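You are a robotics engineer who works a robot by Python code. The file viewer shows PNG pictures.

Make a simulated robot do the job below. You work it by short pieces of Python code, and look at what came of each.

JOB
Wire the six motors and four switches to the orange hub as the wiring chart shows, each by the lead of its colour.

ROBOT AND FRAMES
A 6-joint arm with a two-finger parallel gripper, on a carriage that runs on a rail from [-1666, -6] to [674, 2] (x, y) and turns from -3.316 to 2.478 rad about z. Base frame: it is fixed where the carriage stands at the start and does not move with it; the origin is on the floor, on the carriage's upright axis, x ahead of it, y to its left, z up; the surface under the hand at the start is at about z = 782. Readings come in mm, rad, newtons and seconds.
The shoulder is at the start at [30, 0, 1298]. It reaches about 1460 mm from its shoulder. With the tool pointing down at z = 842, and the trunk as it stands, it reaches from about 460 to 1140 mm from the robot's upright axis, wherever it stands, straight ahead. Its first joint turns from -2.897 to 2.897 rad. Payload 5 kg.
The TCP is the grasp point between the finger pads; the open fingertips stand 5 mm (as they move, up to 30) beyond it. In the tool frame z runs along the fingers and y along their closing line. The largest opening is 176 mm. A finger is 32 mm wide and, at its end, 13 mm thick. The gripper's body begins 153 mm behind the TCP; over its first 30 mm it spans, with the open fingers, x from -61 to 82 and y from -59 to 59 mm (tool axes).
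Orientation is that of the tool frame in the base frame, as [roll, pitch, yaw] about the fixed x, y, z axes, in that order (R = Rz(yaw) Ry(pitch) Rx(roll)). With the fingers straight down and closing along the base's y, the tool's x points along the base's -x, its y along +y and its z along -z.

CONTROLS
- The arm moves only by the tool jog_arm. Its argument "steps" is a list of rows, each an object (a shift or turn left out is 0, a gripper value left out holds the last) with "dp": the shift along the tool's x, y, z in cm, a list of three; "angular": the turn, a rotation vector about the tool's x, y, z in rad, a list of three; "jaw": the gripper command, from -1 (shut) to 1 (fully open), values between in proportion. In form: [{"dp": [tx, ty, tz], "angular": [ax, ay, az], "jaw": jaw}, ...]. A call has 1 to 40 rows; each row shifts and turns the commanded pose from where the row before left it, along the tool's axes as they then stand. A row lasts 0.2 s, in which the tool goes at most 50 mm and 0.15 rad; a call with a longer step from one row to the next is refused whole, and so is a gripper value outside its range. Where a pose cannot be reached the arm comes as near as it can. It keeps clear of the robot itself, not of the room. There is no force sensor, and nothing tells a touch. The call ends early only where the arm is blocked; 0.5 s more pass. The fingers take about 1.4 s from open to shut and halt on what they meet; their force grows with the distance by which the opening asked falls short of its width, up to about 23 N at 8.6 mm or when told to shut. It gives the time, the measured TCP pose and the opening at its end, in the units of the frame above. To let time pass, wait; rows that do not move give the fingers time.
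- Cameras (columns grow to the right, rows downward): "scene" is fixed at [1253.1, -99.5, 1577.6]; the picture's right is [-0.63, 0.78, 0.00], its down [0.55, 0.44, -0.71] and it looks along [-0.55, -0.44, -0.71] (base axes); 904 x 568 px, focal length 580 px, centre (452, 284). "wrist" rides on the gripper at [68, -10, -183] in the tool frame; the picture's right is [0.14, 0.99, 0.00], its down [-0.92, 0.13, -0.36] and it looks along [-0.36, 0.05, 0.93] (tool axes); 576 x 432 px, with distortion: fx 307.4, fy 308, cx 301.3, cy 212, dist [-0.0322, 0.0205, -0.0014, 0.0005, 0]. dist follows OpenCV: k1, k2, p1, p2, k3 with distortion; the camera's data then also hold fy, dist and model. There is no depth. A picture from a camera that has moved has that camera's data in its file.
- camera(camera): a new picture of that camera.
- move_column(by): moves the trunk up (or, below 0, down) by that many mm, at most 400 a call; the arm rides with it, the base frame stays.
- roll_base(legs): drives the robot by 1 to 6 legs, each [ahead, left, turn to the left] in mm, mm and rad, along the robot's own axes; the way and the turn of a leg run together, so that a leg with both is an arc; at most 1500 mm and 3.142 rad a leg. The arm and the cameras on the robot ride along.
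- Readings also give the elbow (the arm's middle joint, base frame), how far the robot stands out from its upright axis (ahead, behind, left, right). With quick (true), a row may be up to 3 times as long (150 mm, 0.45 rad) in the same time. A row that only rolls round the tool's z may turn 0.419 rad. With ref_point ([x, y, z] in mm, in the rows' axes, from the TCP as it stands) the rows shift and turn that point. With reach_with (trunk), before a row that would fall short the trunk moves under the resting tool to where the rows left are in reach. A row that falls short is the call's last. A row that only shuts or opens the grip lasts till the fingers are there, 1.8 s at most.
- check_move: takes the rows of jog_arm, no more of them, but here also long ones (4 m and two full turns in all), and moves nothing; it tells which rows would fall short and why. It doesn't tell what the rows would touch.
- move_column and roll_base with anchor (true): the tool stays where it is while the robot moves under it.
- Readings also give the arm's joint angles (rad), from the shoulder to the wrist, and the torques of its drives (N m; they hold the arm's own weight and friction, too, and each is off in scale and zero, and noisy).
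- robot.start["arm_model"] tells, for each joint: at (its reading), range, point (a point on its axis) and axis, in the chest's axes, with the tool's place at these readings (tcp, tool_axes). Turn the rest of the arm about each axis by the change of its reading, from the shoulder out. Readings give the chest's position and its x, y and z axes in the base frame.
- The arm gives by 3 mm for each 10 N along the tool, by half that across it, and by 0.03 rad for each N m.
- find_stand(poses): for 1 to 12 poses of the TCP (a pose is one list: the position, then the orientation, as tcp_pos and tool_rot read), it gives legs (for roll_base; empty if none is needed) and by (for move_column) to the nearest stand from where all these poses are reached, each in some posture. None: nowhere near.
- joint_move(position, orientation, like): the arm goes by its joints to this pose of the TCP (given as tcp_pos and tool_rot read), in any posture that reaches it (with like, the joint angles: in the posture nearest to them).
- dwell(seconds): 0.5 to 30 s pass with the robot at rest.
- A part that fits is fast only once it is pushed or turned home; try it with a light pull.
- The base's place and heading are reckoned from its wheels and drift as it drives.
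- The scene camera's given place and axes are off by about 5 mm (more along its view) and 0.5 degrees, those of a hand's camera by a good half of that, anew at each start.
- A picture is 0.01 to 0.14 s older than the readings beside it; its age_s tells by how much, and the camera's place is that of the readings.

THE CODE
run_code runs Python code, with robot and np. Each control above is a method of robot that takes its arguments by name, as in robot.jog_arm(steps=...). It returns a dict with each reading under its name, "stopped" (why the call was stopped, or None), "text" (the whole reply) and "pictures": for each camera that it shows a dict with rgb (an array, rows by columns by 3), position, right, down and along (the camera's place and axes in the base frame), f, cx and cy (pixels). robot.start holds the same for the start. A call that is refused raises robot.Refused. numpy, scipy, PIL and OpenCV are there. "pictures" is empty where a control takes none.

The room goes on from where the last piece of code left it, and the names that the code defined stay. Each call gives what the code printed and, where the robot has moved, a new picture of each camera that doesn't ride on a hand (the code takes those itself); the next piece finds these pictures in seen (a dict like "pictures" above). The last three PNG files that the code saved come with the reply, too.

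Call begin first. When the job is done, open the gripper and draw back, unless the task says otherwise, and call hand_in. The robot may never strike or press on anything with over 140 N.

Request:
begin()

```text
The code runs in /workdir/runs/start0.
time_s: 0.0
tcp_pos: [124.4, -648.6, 1044.0]
tool_rot: [3.141, 0.001, -3.14]
width: 176.0
joint angles: [1.426, 0.644, 0.0, 2.087, 0.0, 0.408, -1.426]
joint torques: [-5.2, -36.13, 2.37, -9.75, 0.2, 0.42, 0.06]
elbow: [92.9, -421.7, 1789.3]
trunk travel left (down, up): [-265.0, 85.0]
robot x, y, heading: [-0.4, 0.9, -0.0]
stands out: [905.0, 1896.0, 343.0, 768.0]
chest position: [0.5, 0.5, 1298.0]
chest axes: [[1.0, 0.0, 0.0], [0.0, 1.0, 0.0], [0.0, 0.0, 1.0]]
at 0 s; pictures: scene
```

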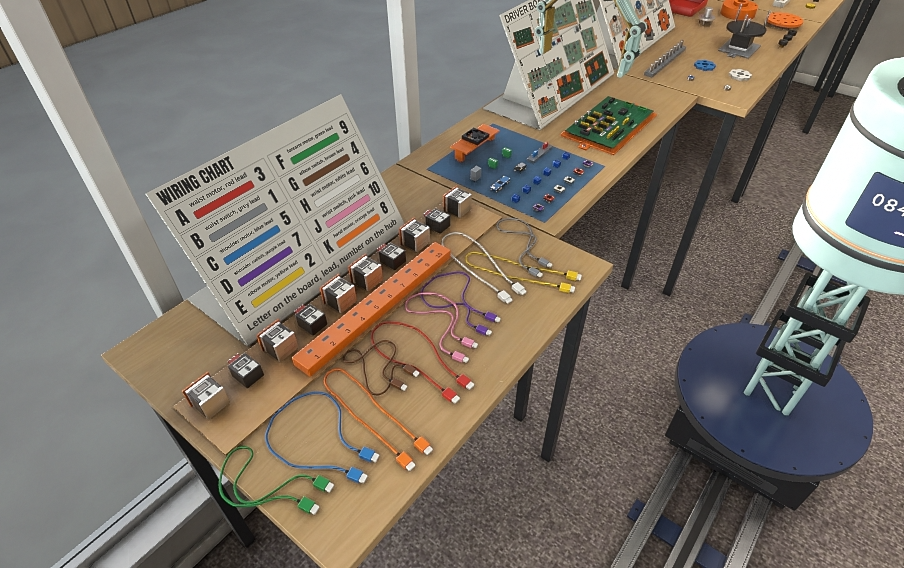

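```python
import json
s=robot.start
for k,v in s.items():
    if k not in('pictures','text'): print(k,v)
print(s['text'])
from PIL import Image
r=robot.camera(camera='wrist')
print(r['text'])
p=r['pictures']['wrist']
print({k:v for k,v in p.items() if k!='rgb'})
Image.fromarray(p['rgb']).save('w.png')
r=robot.camera(camera='scene')
p=r['pictures']['scene']
print({k:v for k,v in p.items() if k!='rgb'})
Image.fromarray(p['rgb']).crop((130,80,630,560)).resize((1500,1440),Image.LANCZOS).save('s.png')
```

```text
stopped None
time_s 0.0
tcp_pos [124.4, -648.6, 1044.0]
tool_rot [3.141, 0.001, -3.14]
width 176.0
joint angles [1.426, 0.644, 0.0, 2.087, 0.0, 0.408, -1.426]
joint torques [-5.2, -36.13, 2.37, -9.75, 0.2, 0.42, 0.06]
elbow [92.9, -421.7, 1789.3]
trunk travel left (down, up) [-265.0, 85.0]
robot x, y, heading [-0.4, 0.9, -0.0]
stands out [905.0, 1896.0, 343.0, 768.0]
chest position [0.5, 0.5, 1298.0]
chest axes [[1.0, 0.0, 0.0], [0.0, 1.0, 0.0], [0.0, 0.0, 1.0]]
arm_model {'at': [1.42611, 0.6449, 0.0, 2.08794, 0.00035, 0.40876, -1.42646], 'range': [[-2.86234, 2.86234], [-1.46608, 2.05949], [0.0, 0.0], [0.03491, 2.56563], [-2.86234, 2.86234], [-2.00713, 2.00713], [-3.00197, 3.00197]], 'point': [[30.0, 0.0, -178.0], [30.0, 0.0, 0.0], [46.9, -115.9, 155.7], [91.5, -422.0, 492.1], [106.1, -522.1, 371.8], [124.4, -647.9, 78.3], [124.4, -647.9, 8.3]], 'axis': [[0.0, 0.0, -1.0], [0.9895, 0.1442, 0.0], [0.0, 0.0, 0.0], [0.9895, 0.1442, 0.0], [0.0573, -0.3934, -0.9176], [0.9896, 0.1439, 0.0001], [0.0001, -0.0001, -1.0]], 'slides': [False, False, False, False, False, False, False], 'tcp': [124.5, -647.9, -254.7], 'tool_axes': [[-1.0, -0.0002, -0.0001], [-0.0002, 1.0, -0.0001], [0.0001, -0.0001, -1.0]]}
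time_s: 0.0
tcp_pos: [124.4, -648.6, 1044.0]
tool_rot: [3.141, 0.001, -3.14]
width: 176.0
joint angles: [1.426, 0.644, 0.0, 2.087, 0.0, 0.408, -1.426]
joint torques: [-5.2, -36.13, 2.37, -9.75, 0.2, 0.42, 0.06]
elbow: [92.9, -421.7, 1789.3]
trunk travel left (down, up): [-265.0, 85.0]
robot x, y, heading: [-0.4, 0.9, -0.0]
stands out: [905.0, 1896.0, 343.0, 768.0]
chest position: [0.5, 0.5, 1298.0]
chest axes: [[1.0, 0.0, 0.0], [0.0, 1.0, 0.0], [0.0, 0.0, 1.0]]
taken
{'position': array([  55.7, -657.4, 1226.2]), 'right': array([-0.1383,  0.9904,  0.001 ]), 'down': array([0.9231, 0.1286, 0.3624]), 'along': array([ 0.3587,  0.0511, -0.932 ]), 'f': 307.4, 'cx': 301.3, 'cy': 212.0, 'fy': 308.0, 'dist': array([-0.0322,  0.0205, -0.0014,  0.0005,  0.    ]), 'model': 'radial', 'age_s': 0.09}
{'position': array([1253.1,  -99.5, 1577.6]), 'right': array([-0.6281,  0.7782,  0.    ]), 'down': array([ 0.5508,  0.4445, -0.7064]), 'along': array([-0.5497, -0.4437, -0.7078]), 'f': 579.9, 'cx': 452.0, 'cy': 284.0, 'age_s': 0.113}
at 0 s; pictures: w.png, s.png
```

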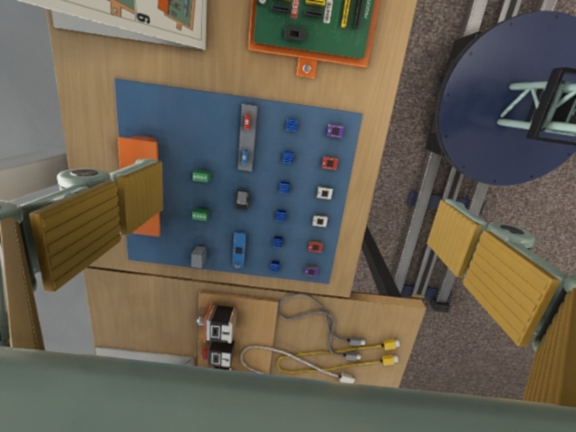

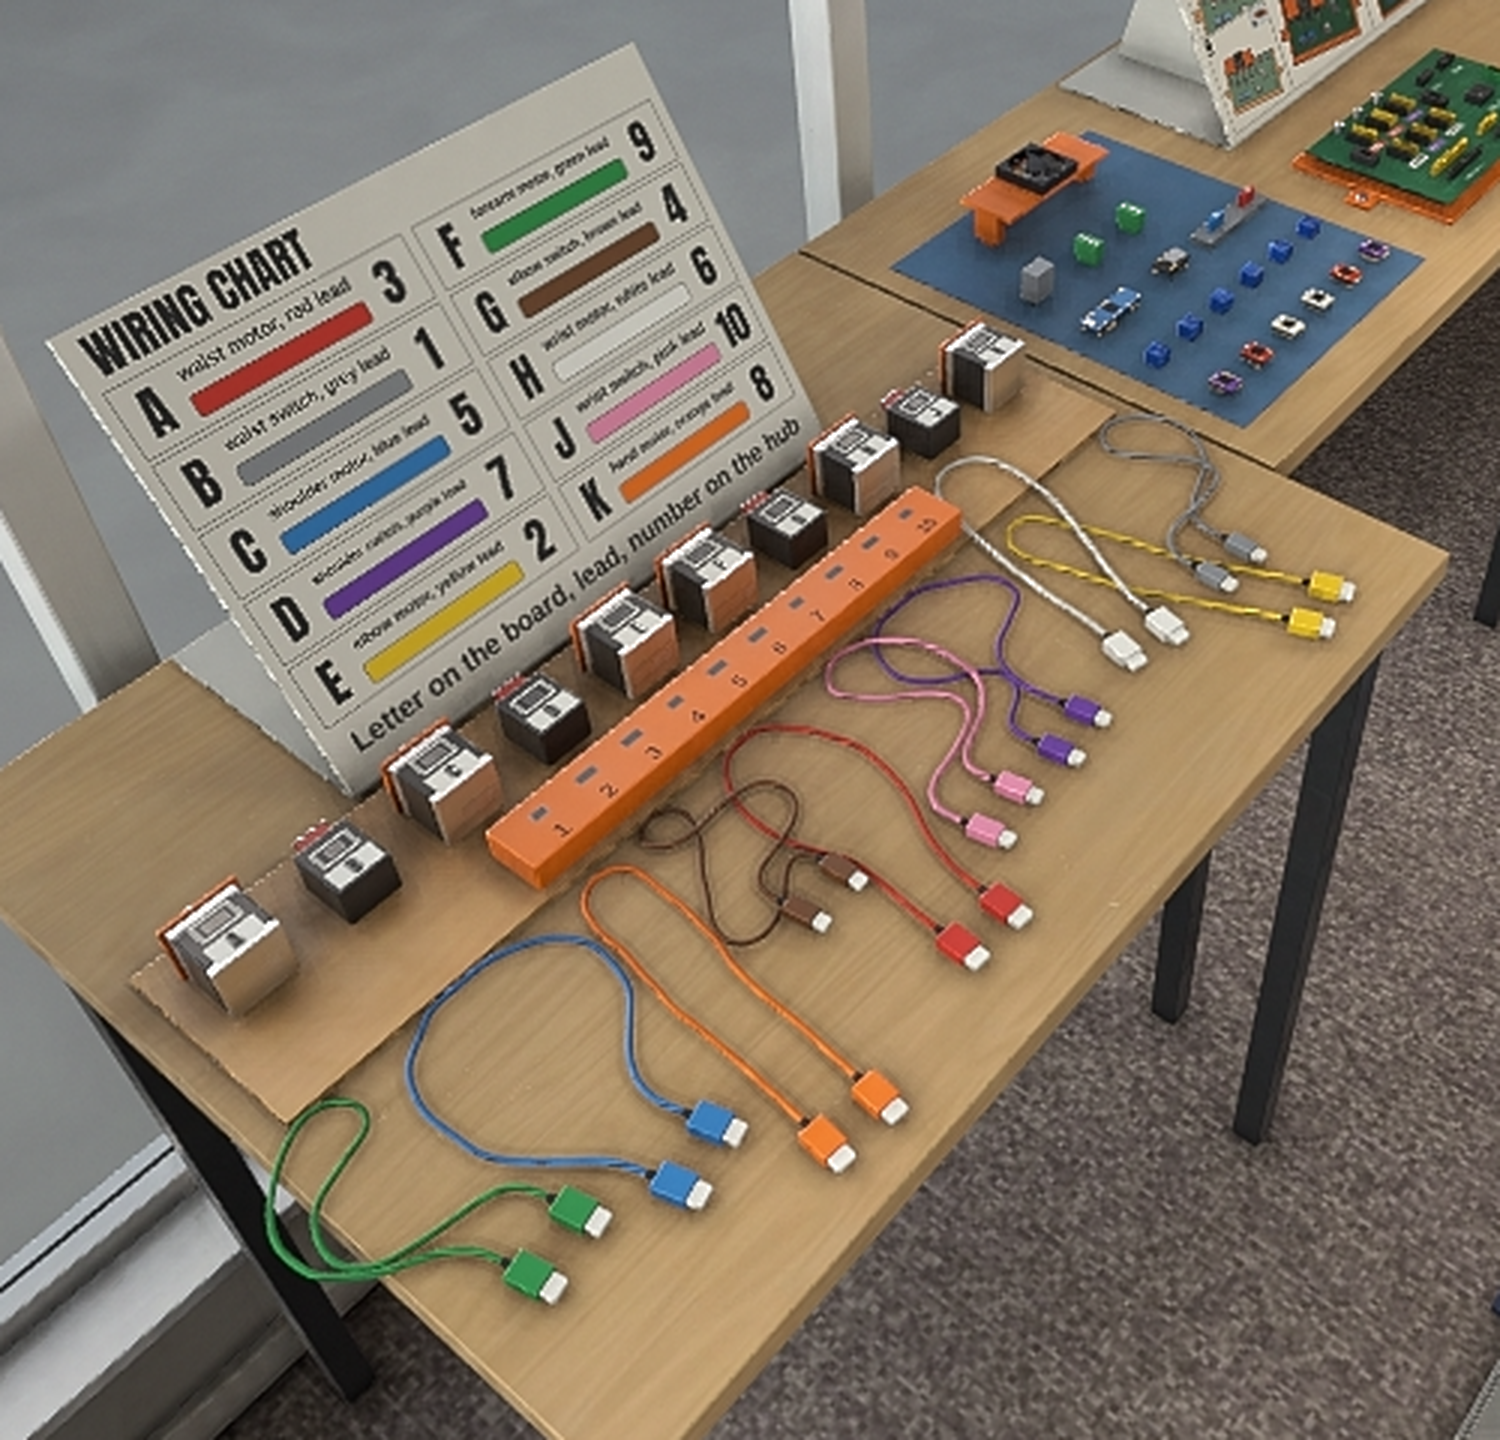

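```python
import cv2
from scipy.spatial.transform import Rotation as Rot
np.set_printoptions(precision=2,suppress=True,linewidth=160)
def ray(p,u,v):
    if 'dist' in p:
        K=np.array([[p['f'],0,p['cx']],[0,p['fy'],p['cy']],[0,0,1]])
        x,y=cv2.undistortPoints(np.array([[[u,v]]],float),K,np.array(p['dist'],float))[0,0]
    else:
        x,y=(u-p['cx'])/p['f'],(v-p['cy'])/p['f']
    d=x*np.array(p['right'])+y*np.array(p['down'])+np.array(p['along'])
    return np.array(p['position'],float),d/np.linalg.norm(d)
def onz(p,u,v,z):
    o,d=ray(p,u,v); return o+d*(z-o[2])/d[2]
def proj(p,X):
    X=np.atleast_2d(np.array(X,float))-p['position']
    c=np.stack([X@p['right'],X@p['down'],X@p['along']],1)
    x,y=c[:,0]/c[:,2],c[:,1]/c[:,2]
    if 'dist' in p:
        k1,k2,p1,p2,k3=p['dist']; r2=x*x+y*y; g=1+k1*r2+k2*r2*r2+k3*r2**3
        x,y=x*g+2*p1*x*y+p2*(r2+2*x*x), y*g+p1*(r2+2*y*y)+2*p2*x*y
    return np.stack([x*p['f']+p['cx'],y*p.get('fy',p['f'])+p['cy']],1)
S0=p
def sc(u,v): return (130+u/3,80+v/3)
for n,(u,v),z in [('tbl corner FR',(1447,555),782),('tbl',(700,1430),782),('green1',(580,1210),790),('green2',(533,1275),790),('blue',(680,1185),790),('orange',(826,1143),790),('red',(960,945),790),('pink',(990,830),790),('yel',(1330,585),790),('grey',(1245,545),790),('hub1',(538,813),812),('hub10',(905,513),812),('A',(220,920),842),('K',(975,340),842),('chartBL',(350,795),782),('chartBR',(830,440),782),('board',(130,978),785),('board',(290,1122),785),('board',(1113,412),785)]:
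    print(n,onz(S0,*sc(u,v),z))
print(onz(S0,101,355,782))
```

```text
tbl corner FR [ 391.55 -382.    782.  ]
tbl [1104.16 -370.08  782.  ]
green1 [1069.99 -483.58  790.  ]
green2 [1105.21 -476.76  790.  ]
blue [1031.15 -455.61  790.  ]
orange [ 970.75 -415.64  790.  ]
red [ 840.06 -437.05  790.  ]
pink [ 769.11 -472.63  790.  ]
yel [ 473.6  -424.76  790.  ]
grey [ 475.86 -488.35  790.  ]
hub1 [ 931.56 -665.68  812.  ]
hub10 [ 612.02 -668.63  812.  ]
A [1091.6  -716.61  842.  ]
K [ 466.14 -726.51  842.  ]
chartBL [ 979.09 -783.59  782.  ]
chartBR [ 560.89 -783.51  782.  ]
board [1130.94 -769.69  785.  ]
board [1128.2  -632.97  785.  ]
board [ 410.53 -642.22  785.  ]
[1150.84 -961.23  782.  ]
at 0 s; pictures: none, as the robot has not moved
```

```python
def RM(rpy): return Rot.from_euler('xyz',rpy).as_matrix()
def RPY(R): return Rot.from_matrix(R).as_euler('xyz')
ST={'r':r}
def upd(r):
    if 'tcp_pos' in r: ST['r']=r
    return r
def pose():
    r=ST['r']; return np.array(r['tcp_pos'],float),RM(r['tool_rot'])
print(r.keys())
ST['r']=robot.start
def mkrows(P0,R0,way,step=40,astep=0.12,jaw=None):
    rows=[];P=P0.copy();R=R0.copy()
    for (P1,R1) in way:
        P1=np.array(P1,float)
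        rv=Rot.from_matrix(R.T@R1).as_rotvec()
        n=max(1,int(np.ceil(max(np.linalg.norm(P1-P)/step,np.linalg.norm(rv)/astep)-1e-9)))
        dP=(P1-P)/n; dR=Rot.from_rotvec(rv/n).as_matrix()
        for i in range(n):
            row={'dp':[float(x) for x in R.T@dP/10],'angular':[float(x) for x in rv/n]}
            if jaw is not None: row['jaw']=float(jaw)
            rows.append(row); P=P+dP; R=R@dR
    return rows
def show(r):
    print('t',r['time_s'],'pos',r['tcp_pos'],'rot',r['tool_rot'],'w',r['width'],'q',r['joint angles'],'stopped',r['stopped'])
P,R=pose()
r=upd(robot.jog_arm(steps=mkrows(P,R,[(P+[0,60,60],R)])));show(r);print(r['text'])
r=upd(robot.roll_base(legs=[[660,0,0]]));print(r['text'])
```

```text
dict_keys(['stopped', 'text', 'taken', 'pictures'])
t 1.1 pos [126.6, -587.2, 1103.8] rot [-3.133, -0.001, -3.141] w 175.3 q [1.407, 0.504, 0.0, 2.204, -0.003, 0.424, -1.405] stopped None
time_s: 1.1
tcp_pos: [126.6, -587.2, 1103.8]
tool_rot: [-3.133, -0.001, -3.141]
width: 175.3
joint angles: [1.407, 0.504, 0.0, 2.204, -0.003, 0.424, -1.405]
joint torques: [-7.46, -32.64, 2.51, -9.97, 0.14, -0.01, 0.06]
elbow: [89.2, -348.2, 1844.3]
joints allow a turn about the tool's z of: [4.363, -1.571]
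trunk travel left (down, up): [-265.0, 85.0]
robot x, y, heading: [-0.4, 0.9, -0.0]
stands out: [905.0, 1896.0, 342.0, 707.0]
chest position: [0.6, 0.3, 1297.6]
chest axes: [[1.0, 0.0, 0.0], [0.0, 1.0, 0.0006], [0.0, -0.0006, 1.0]]
time_s: 5.3
tcp_pos: [776.0, -586.7, 1103.3]
tool_rot: [3.141, -0.001, 3.128]
width: 176.1
joint angles: [1.408, 0.506, 0.0, 2.197, 0.0, 0.436, -1.408]
joint torques: [-7.12, -29.64, 2.47, -10.92, 0.24, 0.53, 0.22]
elbow: [740.5, -346.5, 1845.8]
trunk travel left (down, up): [-265.0, 85.0]
robot x, y, heading: [655.5, -1.1, -0.011]
stands out: [250.0, 2554.0, 342.0, 707.0]
chest position: [656.5, 3.5, 1297.8]
chest axes: [[0.9999, -0.012, -0.0001], [0.012, 0.9999, 0.0002], [0.0001, -0.0002, 1.0]]
at 5 s; pictures: scene
```

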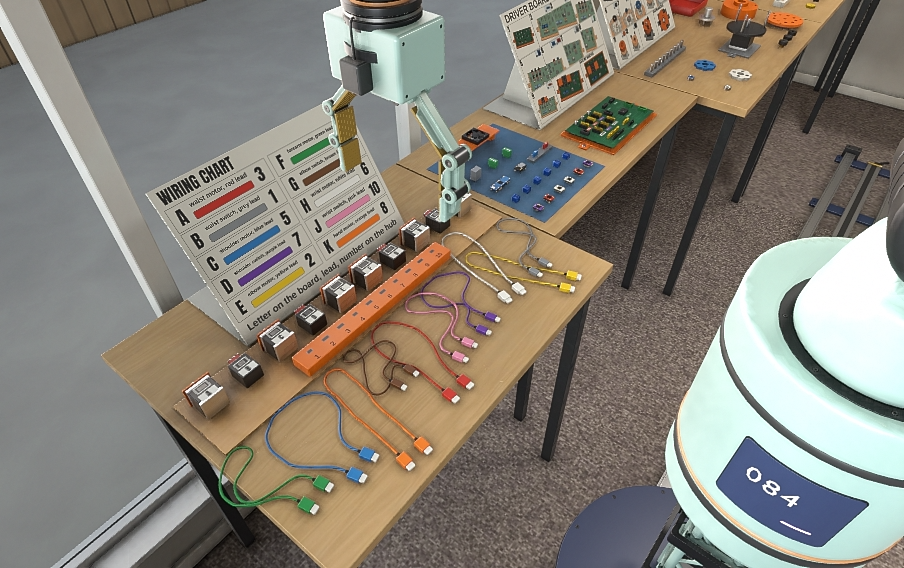

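```python
def Rt(a,yaw=0):
    a=np.radians(a);s,c=np.sin(a),np.cos(a)
    return Rot.from_euler('z',np.radians(yaw)).as_matrix()@np.array([[0,c,s],[1,0,0],[0,s,-c]]).T
def go(P1,R1=None,via=(),step=40,astep=0.12,jaw=None,verbose=True,**kw):
    P,R=pose()
    if R1 is None: R1=R
    rows=mkrows(P,R,list(via)+[(P1,R1)],step,astep,jaw)
    for i in range(0,len(rows),40):
        r=upd(robot.jog_arm(steps=rows[i:i+40],**kw))
        if r['stopped']: break
    P,R=pose()
    if verbose or r['stopped']: print('t',r['time_s'],'pos',P,'err',P-np.array(P1),'rerr',np.degrees(Rot.from_matrix(R@R1.T).as_rotvec()),'w',r['width'],'stopped',r['stopped'])
    return r
PICS={}
def snap(name=None,cam='wrist'):
    p=robot.camera(camera=cam)['pictures'][cam]
    p['tcp'],p['R']=pose(); p['width']=ST['r']['width']
    if name: PICS[name]=p
    return p
def save(p,fn,box=None,k=2):
    im=Image.fromarray(p['rgb'] if isinstance(p,dict) else p)
    if box is not None: im=im.crop([int(b) for b in box])
    im.resize((int(im.width*k),int(im.height*k)),Image.BICUBIC).save(fn)
go([776,-560,1050],Rt(0))
go([776,-600,950],Rt(15))
save(snap('a1'),'a1.png',k=2.5)
print(ST['r']['text'])
```

```text
t 8.3 pos [ 776.8 -558.6 1050.4] err [0.8 1.4 0.4] rerr [-0.46 -0.15 -0.1 ] w 176.1 stopped None
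t 9.6 pos [ 774.3 -601.3  948.8] err [-1.7 -1.3 -1.2] rerr [0.64 0.03 0.14] w 176.1 stopped None
time_s: 9.6
tcp_pos: [774.3, -601.3, 948.8]
tool_rot: [-3.141, -0.273, 1.573]
width: 176.1
joint angles: [1.431, 0.829, 0.0, 1.997, 0.058, 0.585, 0.072]
joint torques: [-7.18, -40.26, 1.73, -6.7, 0.08, 1.17, -0.03]
elbow: [749.3, -504.3, 1702.7]
joints allow a turn about the tool's z of: [2.793, -2.967]
trunk travel left (down, up): [-265.0, 85.0]
robot x, y, heading: [655.7, -1.1, -0.011]
stands out: [250.0, 2554.0, 343.0, 748.0]
chest position: [656.6, 3.7, 1297.9]
chest axes: [[0.9999, -0.012, 0.0], [0.012, 0.9999, 0.0001], [0.0, -0.0001, 1.0]]
at 10 s; pictures: scene, a1.png
```

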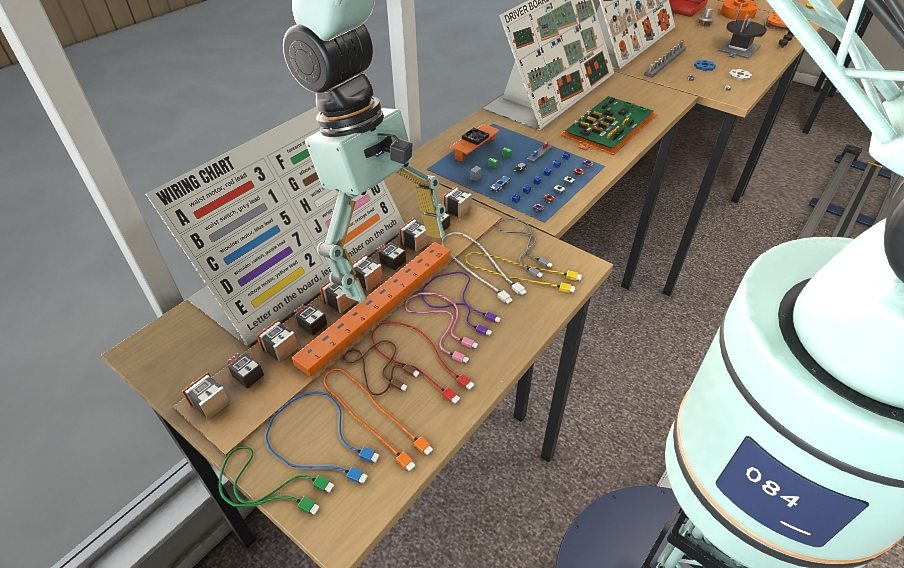

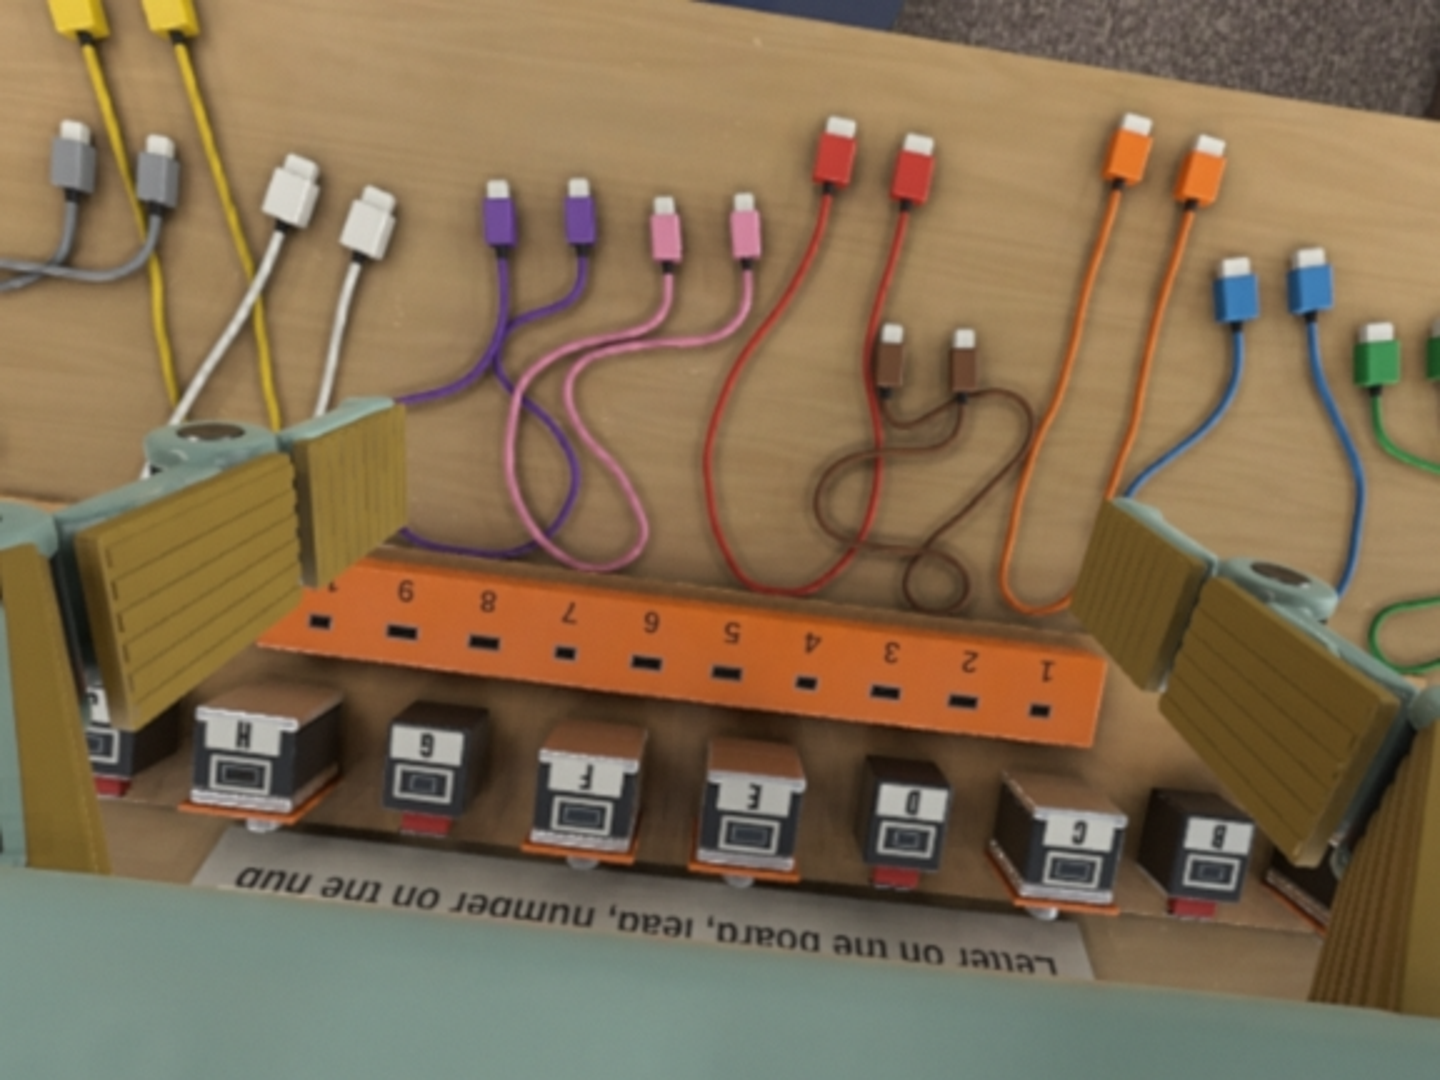

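```python
go([776,-690,880],Rt(5))
save(snap('a2'),'a2.png',box=(140,60,460,300),k=4.5)
go([810,-480,830],Rt(20),via=[([800,-560,900],Rt(15))])
save(snap('a3'),'a3.png',box=(140,60,460,300),k=4.5)
go([810,-480,830],Rt(-30))
save(snap('a4'),'a4.png',box=(140,60,460,300),k=4.5)
print(ST['r']['text'])
```

```text
t 10.6 pos [ 776.4 -687.9  881. ] err [0.4 2.1 1. ] rerr [ 0.39 -0.2   0.28] w 176.1 stopped None
t 12.5 pos [ 810.7 -482.4  827.5] err [ 0.7 -2.4 -2.5] rerr [-0.86  0.19  0.08] w 176.1 stopped None
t 13.7 pos [ 809.2 -482.1  829.1] err [-0.8 -2.1 -0.9] rerr [38.65  0.55 -0.27] w 176.1 stopped None
time_s: 13.7
tcp_pos: [809.2, -482.1, 829.1]
tool_rot: [-3.131, -0.151, 1.568]
width: 176.1
joint angles: [1.325, 0.967, 0.0, 2.293, 0.674, 0.04, -0.438]
joint torques: [-6.86, -36.66, 1.01, 4.62, 0.26, 0.64, -0.04]
elbow: [817.2, -541.6, 1626.9]
out of reach, approached as far as the arm can: row 3 (row 3: the arm can't take that pose from this posture; short by 1.0 mm and 0.105 rad)
joints allow a turn about the tool's z of: [4.014, -2.618]
trunk travel left (down, up): [-265.0, 85.0]
robot x, y, heading: [655.7, -1.1, -0.011]
stands out: [281.0, 2554.0, 343.0, 638.0]
chest position: [655.8, 1.6, 1298.2]
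chest axes: [[0.9999, -0.012, 0.0], [0.012, 0.9999, 0.0001], [0.0, -0.0001, 1.0]]
at 14 s; pictures: scene, a2.png, a3.png, a4.png
```

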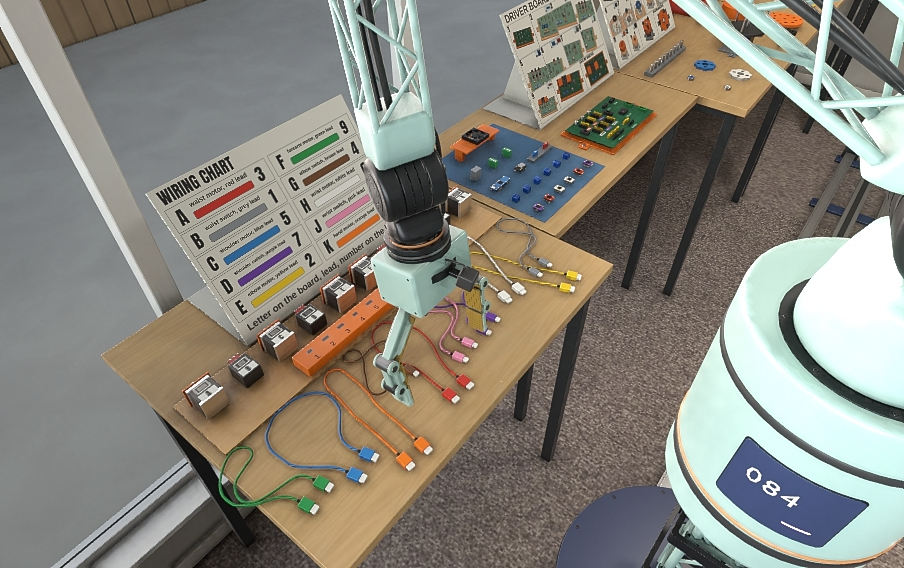

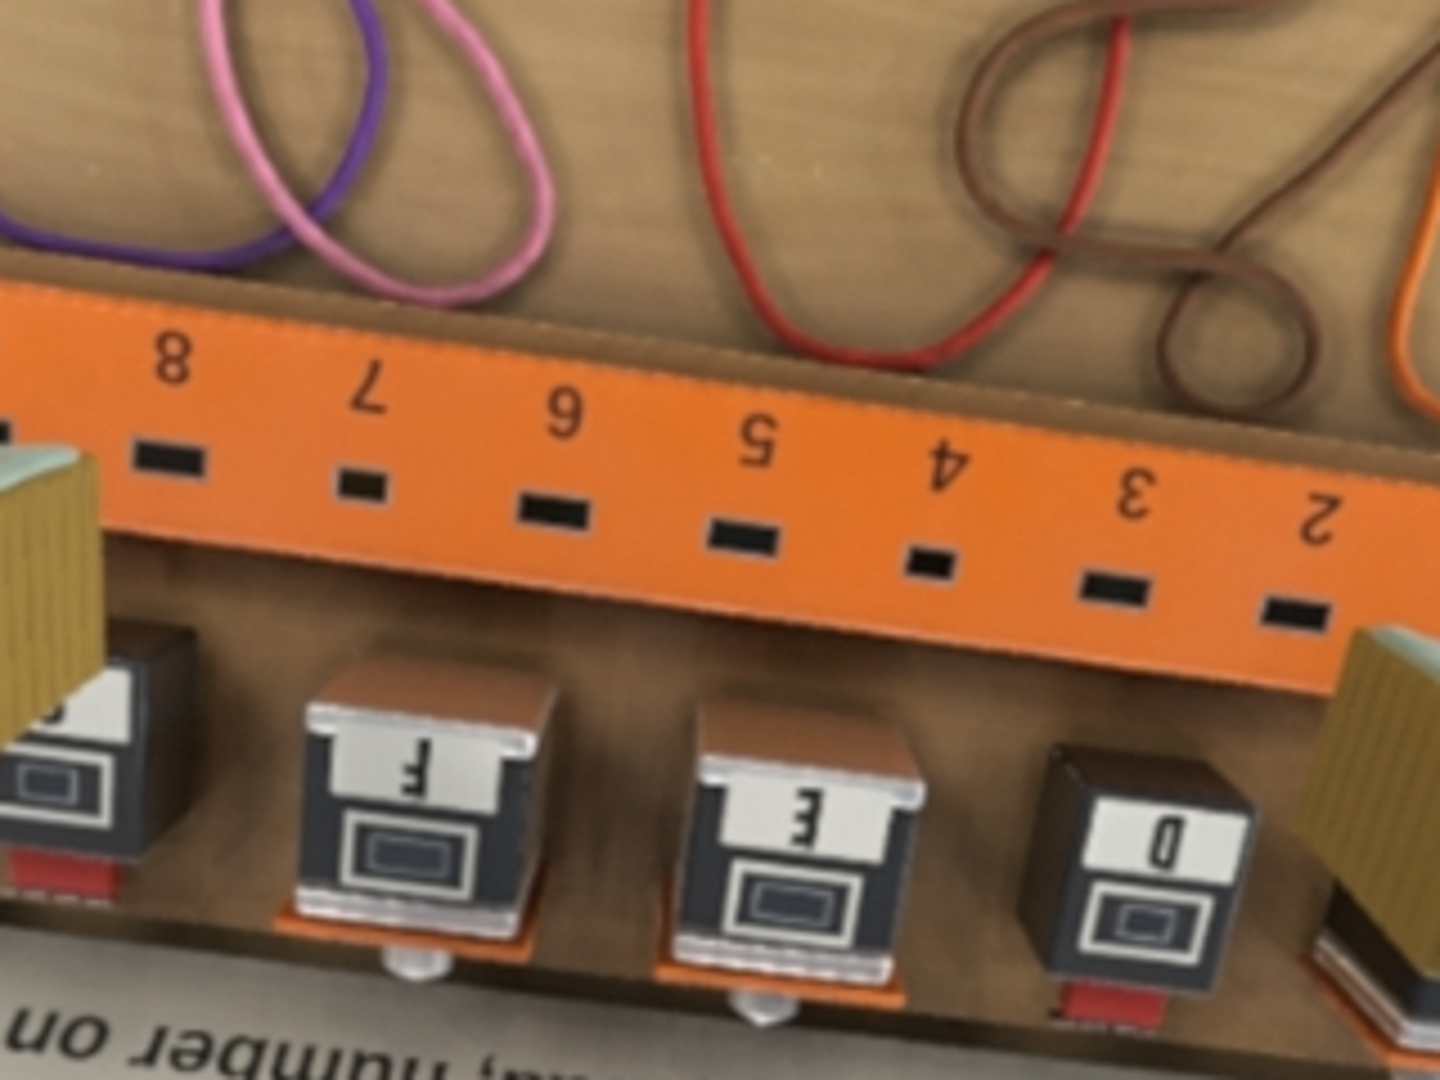

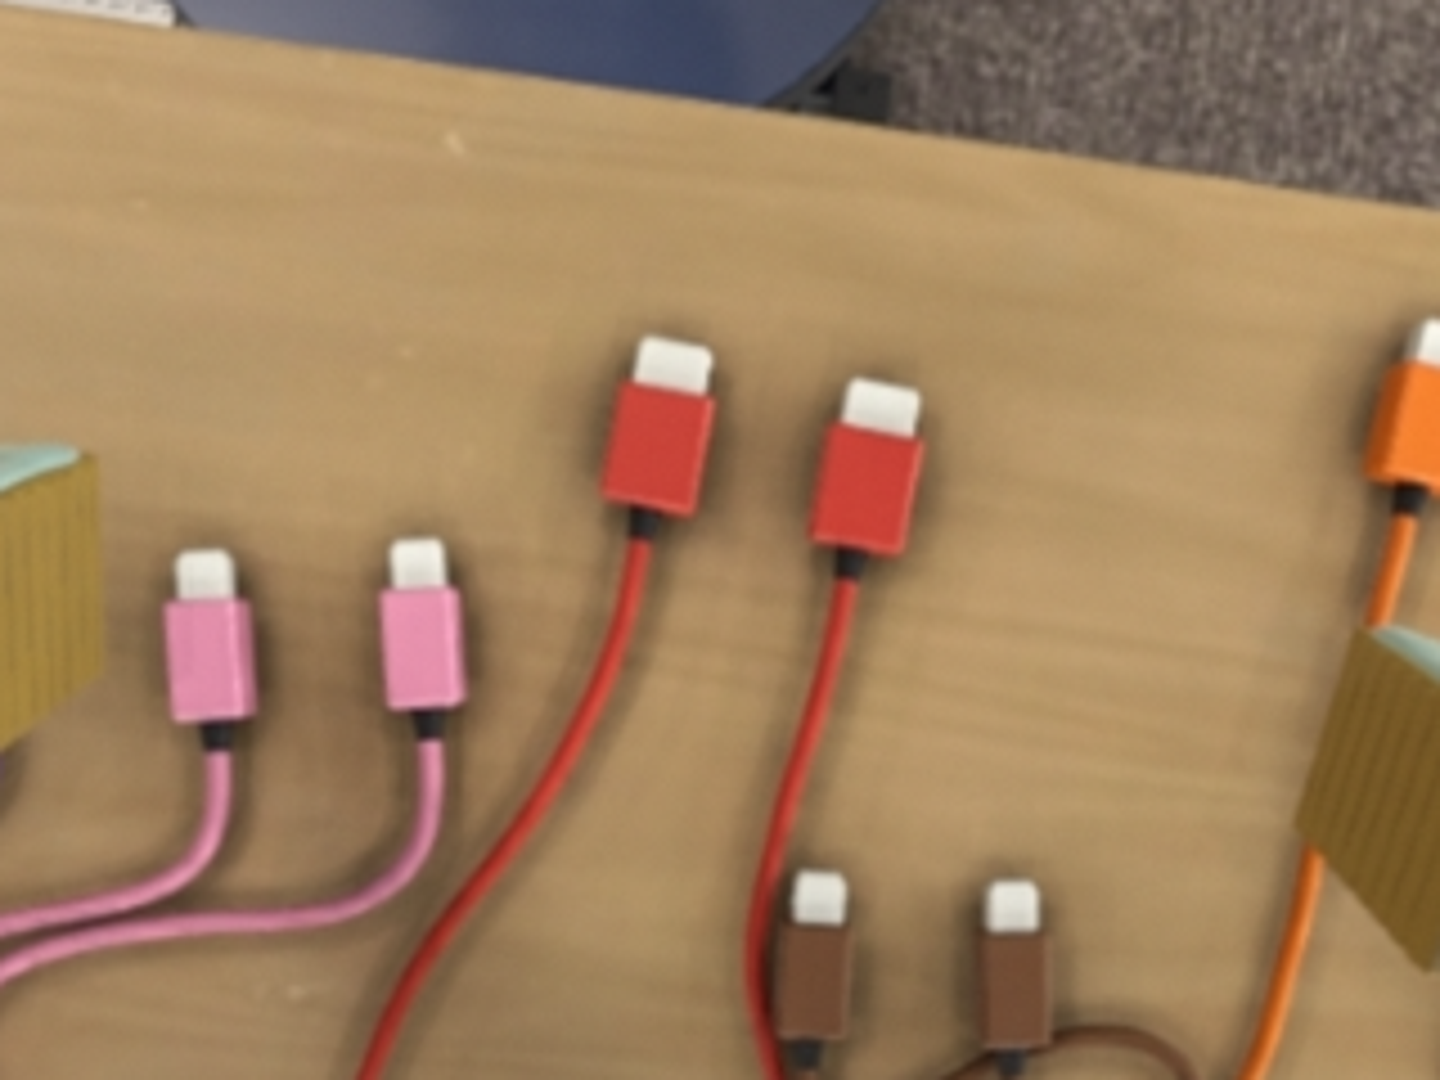

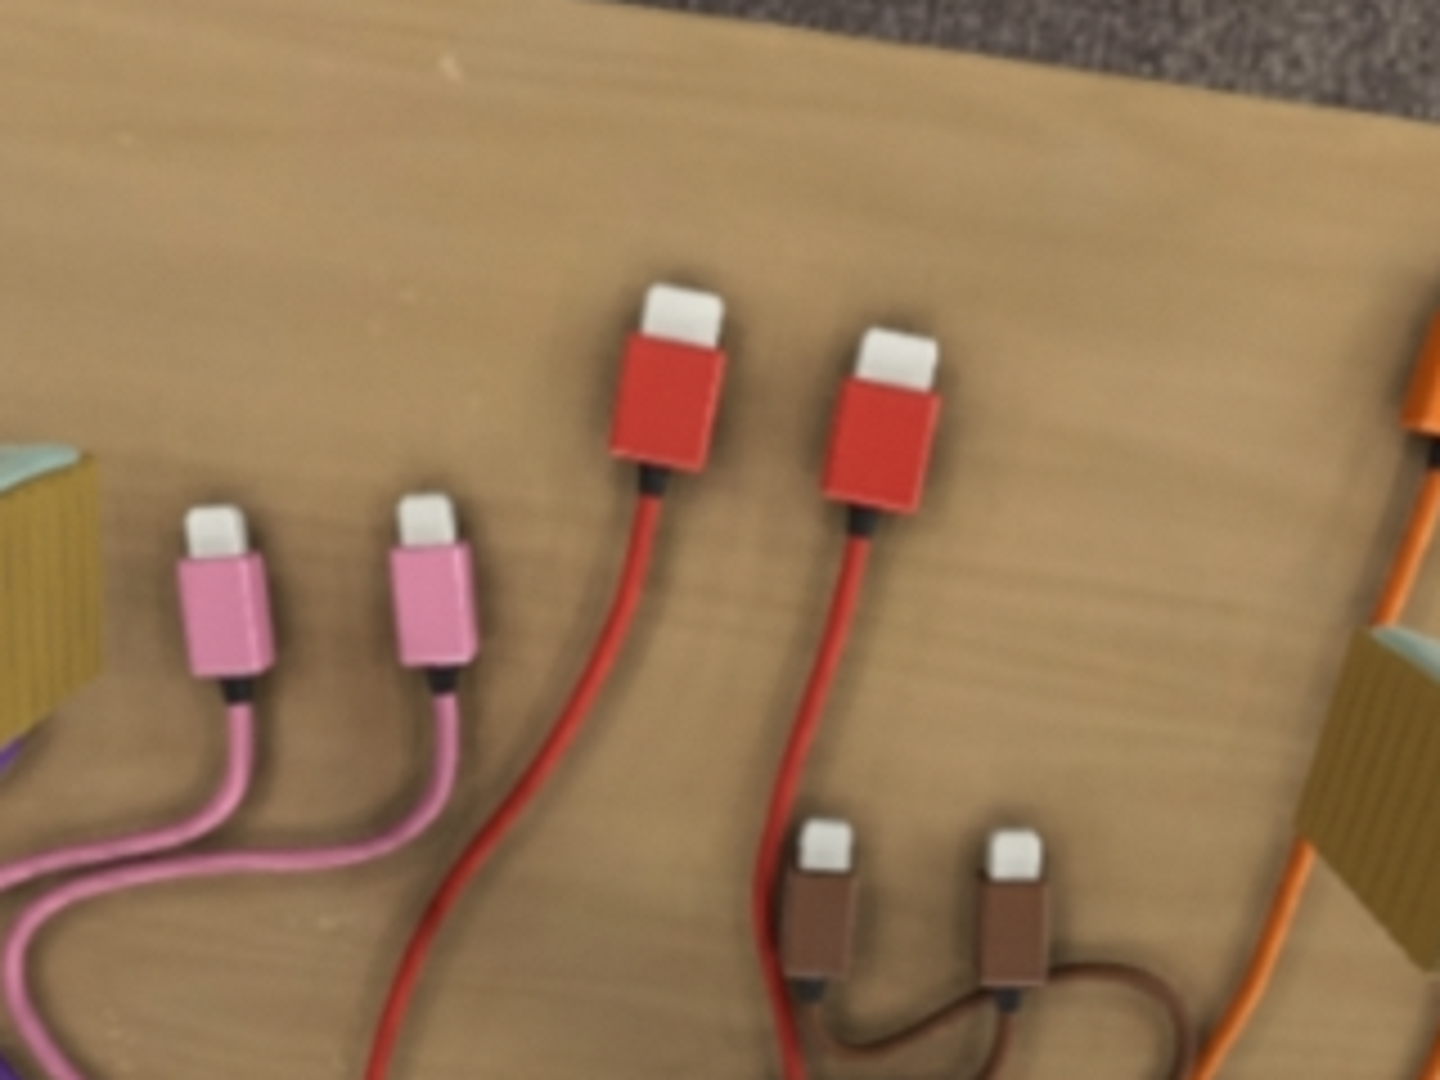

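```python
AM=robot.start['arm_model']
from scipy.optimize import least_squares
IDX=[0,1,3,4,5,6]
def chest():
    r=ST['r']; return np.array(r['chest position'],float),np.array(r['chest axes'],float).T
def fk(q,ch=None,pts=False):
    cp,cR=ch or chest()
    Rr=np.eye(3);t=np.zeros(3);out=[]
    for i in IDX:
        ax=np.array(AM['axis'][i]);ax=ax/np.linalg.norm(ax);pt=np.array(AM['point'][i])
        out.append(cp+cR@(Rr@pt+t))
        Ri=Rot.from_rotvec(ax*(q[i]-AM['at'][i])).as_matrix()
        t=Rr@(pt-Ri@pt)+t; Rr=Rr@Ri
    P=cp+cR@(Rr@np.array(AM['tcp'])+t); R=cR@Rr@np.array(AM['tool_axes']).T
    R=Rot.from_matrix(R).as_matrix()
    return (P,R,out) if pts else (P,R)
def ik(P,R,q0,ch=None):
    q0=np.array(q0,float)
    def f(x):
        q=q0.copy();q[IDX]=x;p,r=fk(q,ch)
        return np.r_[p-P,300*Rot.from_matrix(r@R.T).as_rotvec()]
    s=least_squares(f,q0[IDX],method='lm');q=q0.copy();q[IDX]=s.x
    ok=s.cost<0.01 and all(AM['range'][i][0]<=q[i]<=AM['range'][i][1] for i in IDX)
    return q,ok
q=ST['r']['joint angles'];print(fk(q)[0],pose()[0])
for P,a in [([470,-720,860],-45),([690,-720,860],-45),([1092,-720,860],-45),([612,-667,835],-45),([930,-667,835],-45),([690,-667,835],-45),([690,-667,835],-55),([690,-667,835],-35)]:
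    print(P,a,*ik(np.array(P,float),Rt(a),[1.4,0.6,0,2.2,0,-0.9,0]))
for P,a in [([470,-425,790],45),([690,-470,790],45),([1105,-477,790],45),([690,-470,790],55)]:
    print(P,a,*ik(np.array(P,float),Rt(a),[1.4,0.9,0,2.0,0,0.9,0]))
for P,a in [([690,-520,950],45),([690,-520,950],20),([690,-520,950],0),([690,-520,950],-20),([690,-520,950],-45)]:
    print(P,a,*ik(np.array(P,float),Rt(a),[1.57,0.9,0,2.0,0,0.9*np.sign(a+1),0]))
print(np.array(fk(q,pts=True)[2]))
```

```text
[ 809.69 -483.05  828.29] [ 809.2 -482.1  829.1]
[470, -720, 860] -45 [ 1.98  1.08  0.    2.29 -0.35 -1.   -0.11] True
[690, -720, 860] -45 [ 1.55  1.1   0.    2.38  0.01 -1.12  0.  ] True
[1092, -720, 860] -45 [ 0.86  1.08  0.    2.08  0.69 -0.79  0.01] True
[612, -667, 835] -45 [ 1.73  1.17  0.    2.45 -0.13 -1.26 -0.08] True
[930, -667, 835] -45 [ 1.05  1.14  0.    2.34  0.4  -1.09  0.18] True
[690, -667, 835] -45 [ 1.55  1.18  0.    2.46  0.01 -1.28  0.  ] True
[690, -667, 835] -55 [ 1.55  1.29  0.    2.48  0.01 -1.59  0.01] True
[690, -667, 835] -35 [ 1.55  1.08  0.    2.41  0.01 -0.96  0.  ] True
[470, -425, 790] 45 [ 1.87  1.2   0.    1.88 -0.3   0.85 -0.03] True
[690, -470, 790] 45 [1.55 1.2  0.   1.86 0.01 0.87 0.  ] True
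[1105, -477, 790] 45 [1.03 1.26 0.   1.55 0.42 1.08 0.19] True
[690, -470, 790] 55 [1.55 1.28 0.   1.72 0.01 1.1  0.  ] True
[690, -520, 950] 45 [1.55 0.99 0.   1.84 0.   1.1  0.  ] True
[690, -520, 950] 20 [1.55 0.81 0.   2.14 0.   0.54 0.  ] True
[690, -520, 950] 0 [1.55 0.73 0.   2.39 0.   0.02 0.01] True
[690, -520, 950] -20 [ 1.55  0.78  0.    2.63  0.01 -0.62  0.  ] False
[690, -520, 950] -45 [ 1.54  1.14  0.    2.85  0.01 -1.63  0.01] False
[[ 685.8     1.26 1120.2 ]
 [ 685.8     1.24 1298.2 ]
 [ 815.62 -543.84 1629.94]
 [ 821.86 -569.99 1475.08]
 [ 813.1  -533.19 1157.47]
 [ 812.37 -522.63 1088.28]]
at 14 s; pictures: none, as the robot has not moved
```

```python
go([780,-600,930],Rt(15))
r=upd(robot.move_column(by=80));show(r);print(r['text'])
for i in range(3):
    r=upd(robot.jog_arm(steps=[{'dp':[0,0,0]}]));show(r)
for d in [[0,.05,0]]*4+[[0,-.05,0]]*4+[[0.05,0,0]]*4+[[-0.05,0,0]]*4:
    r=upd(robot.jog_arm(steps=[{'dp':d}]));print(d,end=' ');show(r)
r=upd(robot.dwell(seconds=1));show(r)
```

```text
t 15.7 pos [ 780.  -599.9  928.6] err [ 0.   0.1 -1.4] rerr [0.18 0.03 0.14] w 176.1 stopped None
t 17.3 pos [781.5, -600.0, 1008.1] rot [-3.139, -0.262, 1.575] w 176.1 q [1.421, 0.855, 0.0, 2.0, 0.063, 0.546, 0.077] stopped None
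time_s: 17.3
tcp_pos: [781.5, -600.0, 1008.1]
tool_rot: [-3.139, -0.262, 1.575]
width: 176.1
joint angles: [1.421, 0.855, 0.0, 2.0, 0.063, 0.546, 0.077]
joint torques: [-4.95, -40.39, 1.82, -5.65, 0.21, 1.05, 0.25]
elbow: [761.3, -513.4, 1764.9]
trunk travel left (down, up): [-345.0, 5.0]
robot x, y, heading: [655.7, -1.1, -0.011]
stands out: [253.0, 2554.0, 343.0, 744.0]
chest position: [657.0, 3.5, 1375.3]
chest axes: [[0.9999, -0.012, 0.0], [0.012, 0.9999, 0.0], [0.0, 0.0, 1.0]]
t 17.5 pos [781.5, -600.1, 1008.3] rot [-3.139, -0.262, 1.575] w 176.1 q [1.421, 0.855, 0.0, 2.0, 0.063, 0.546, 0.077] stopped None
t 17.8 pos [781.5, -600.1, 1008.4] rot [-3.139, -0.262, 1.575] w 176.1 q [1.421, 0.855, 0.0, 2.0, 0.063, 0.546, 0.075] stopped None
t 18.1 pos [781.5, -600.1, 1008.4] rot [-3.139, -0.262, 1.575] w 176.1 q [1.421, 0.855, 0.0, 2.0, 0.063, 0.546, 0.075] stopped None
[0, 0.05, 0] t 18.4 pos [781.5, -600.1, 1008.4] rot [-3.139, -0.262, 1.575] w 176.1 q [1.421, 0.855, 0.0, 2.0, 0.063, 0.546, 0.075] stopped None
[0, 0.05, 0] t 18.8 pos [782.0, -599.7, 1009.0] rot [-3.139, -0.262, 1.575] w 176.1 q [1.419, 0.855, 0.0, 2.002, 0.065, 0.546, 0.077] stopped None
[0, 0.05, 0] t 19.1 pos [782.0, -599.7, 1009.0] rot [-3.139, -0.262, 1.575] w 176.1 q [1.419, 0.855, 0.0, 2.002, 0.065, 0.546, 0.077] stopped None
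[0, 0.05, 0] t 19.5 pos [783.1, -599.2, 1008.3] rot [-3.139, -0.262, 1.575] w 176.1 q [1.419, 0.855, 0.0, 2.004, 0.065, 0.545, 0.077] stopped None
[0, -0.05, 0] t 20.0 pos [783.6, -600.2, 1008.6] rot [-3.139, -0.262, 1.575] w 176.1 q [1.417, 0.855, 0.0, 2.002, 0.065, 0.546, 0.079] stopped None
[0, -0.05, 0] t 20.4 pos [782.2, -600.4, 1007.6] rot [-3.139, -0.262, 1.575] w 176.1 q [1.419, 0.855, 0.0, 2.0, 0.065, 0.548, 0.077] stopped None
[0, -0.05, 0] t 21.1 pos [781.5, -601.3, 1007.8] rot [-3.139, -0.262, 1.575] w 176.1 q [1.421, 0.855, 0.0, 1.998, 0.065, 0.548, 0.075] stopped None
[0, -0.05, 0] t 21.5 pos [779.5, -600.2, 1007.6] rot [-3.139, -0.262, 1.575] w 176.1 q [1.421, 0.855, 0.0, 2.002, 0.063, 0.546, 0.075] stopped None
[0.05, 0, 0] t 21.8 pos [779.5, -600.3, 1007.7] rot [-3.139, -0.262, 1.575] w 176.1 q [1.421, 0.855, 0.0, 2.002, 0.063, 0.546, 0.075] stopped None
[0.05, 0, 0] t 22.3 pos [780.7, -598.5, 1007.5] rot [-3.139, -0.262, 1.575] w 176.1 q [1.422, 0.855, 0.0, 2.004, 0.063, 0.545, 0.075] stopped None
[0.05, 0, 0] t 22.7 pos [781.9, -598.8, 1008.7] rot [-3.139, -0.262, 1.575] w 176.1 q [1.421, 0.855, 0.0, 2.004, 0.065, 0.543, 0.075] stopped None
[0.05, 0, 0] t 23.3 pos [781.2, -597.7, 1009.5] rot [-3.139, -0.262, 1.575] w 176.1 q [1.421, 0.852, 0.0, 2.007, 0.063, 0.543, 0.075] stopped None
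[-0.05, 0, 0] t 23.8 pos [781.2, -598.8, 1007.5] rot [-3.139, -0.262, 1.575] w 176.1 q [1.421, 0.853, 0.0, 2.005, 0.063, 0.543, 0.075] stopped None
[-0.05, 0, 0] t 24.2 pos [781.7, -599.3, 1007.9] rot [-3.139, -0.262, 1.575] w 176.1 q [1.421, 0.855, 0.0, 2.004, 0.063, 0.545, 0.075] stopped None
[-0.05, 0, 0] t 24.5 pos [781.4, -599.0, 1008.2] rot [-3.139, -0.262, 1.575] w 176.1 q [1.421, 0.855, 0.0, 2.004, 0.063, 0.545, 0.075] stopped None
[-0.05, 0, 0] t 25.2 pos [780.6, -600.2, 1007.0] rot [-3.139, -0.262, 1.575] w 176.1 q [1.421, 0.855, 0.0, 2.002, 0.063, 0.546, 0.075] stopped None
t 26.2 pos [782.0, -598.9, 1008.0] rot [-3.139, -0.262, 1.575] w 176.1 q [1.421, 0.855, 0.0, 2.004, 0.063, 0.545, 0.075] stopped None
at 26 s; pictures: scene
```

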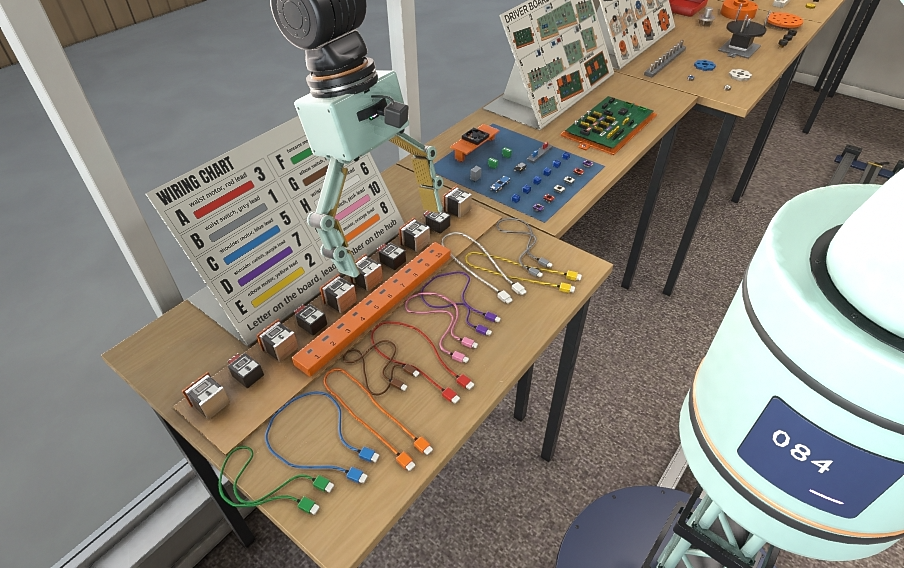

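```python
CMD={'P':np.array([781.4,-599.8,1008.1]),'R':RM([-3.139,-0.262,1.575])}
LOG=[]
def resync():
    CMD['P'],CMD['R']=pose()
def run_way(way,step=40,astep=0.12,jaw=None,verbose=True,pad=0,check=False,**kw):
    rows=mkrows(CMD['P'],CMD['R'],way,step,astep,jaw)+[{'dp':[0,0,0]}]*pad
    if check:
        print(len(rows),robot.check_move(steps=rows[:40])['text']);return
    bad=False
    for i in range(0,len(rows),40):
        r=upd(robot.jog_arm(steps=rows[i:i+40],**kw))
        if r['stopped'] or 'out of reach' in r['text'] or 'short' in r['text']:
            bad=True;print('!!',r['text']);break
    P,R=pose()
    if bad:
        resync(); raise RuntimeError('move fell short')
    CMD['P']=np.array(way[-1][0],float);CMD['R']=way[-1][1].copy()
    e=P-CMD['P'];re=np.degrees(Rot.from_matrix(R@CMD['R'].T).as_rotvec())
    LOG.append((CMD['P'].copy(),CMD['R'].copy(),e,re))
    if verbose: print('t',r['time_s'],'cmd',CMD['P'],'err',e,'rerr',re,'w',r['width'])
    return r
def go(P1=None,R1=None,via=(),**kw):
    P1=CMD['P'] if P1 is None else np.array(P1,float)
    R1=CMD['R'] if R1 is None else R1
    return run_way(list(via)+[(P1,R1)],**kw)
def mv(d,**kw): return go(CMD['P']+np.array(d,float),**kw)
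def seed(P,R):
    q1=np.arctan2(-(P[1]-0),P[0]-686)
    out=R[:,2]@np.array([np.cos(q1),-np.sin(q1),0])
    return [q1,1.0,0,2.1,0,-0.9 if out>0.15 else 0.7,0]
def jpath(P0,R0,P1,R1,q0=None,qs=None,step=35,astep=0.1):
    q0,ok0=ik(P0,R0,ST['r']['joint angles'] if q0 is None else q0)
    q1,ok1=ik(P1,R1,seed(P1,R1) if qs is None else qs)
    assert ok1,('no ik',q1)
    n=int(np.ceil(max(np.linalg.norm(P1-P0)/step,Rot.from_matrix(R0.T@R1).magnitude()/astep,np.abs(q1-q0).max()/0.15,1)))
    way=[];ch=chest()
    for i in range(1,n):
        s=i/n;P=P0+(P1-P0)*s;q=q0+(q1-q0)*s
        def f(x):
            qq=q.copy();qq[[0,1,3]]=x;return fk(qq,ch)[0]-P
        q[[0,1,3]]=least_squares(f,q[[0,1,3]],method='lm').x
        assert q[3]<2.54,('elbow',q,P)
        way.append((P,fk(q,ch)[1]))
    way.append((P1,R1))
    return way,q1
def travel(*legs,step=35,astep=0.1,**kw):
    P,R,q=CMD['P'],CMD['R'],None;way=[]
    for P1,R1 in legs:
        P1=np.array(P1,float)
        w,q=jpath(P,R,P1,R1,q,step=step,astep=astep);way+=w;P,R=P1,R1
    return run_way(way,step=48,astep=0.145,**kw)
travel(([780,-660,950],Rt(-45)),check=True)
travel(([1000,-660,950],Rt(-45)),check=True)
travel(([500,-660,950],Rt(-45)),check=True)
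```

```text
12 every row is in reach
11 every row is in reach
12 every row is in reach
at 26 s; pictures: scene
```

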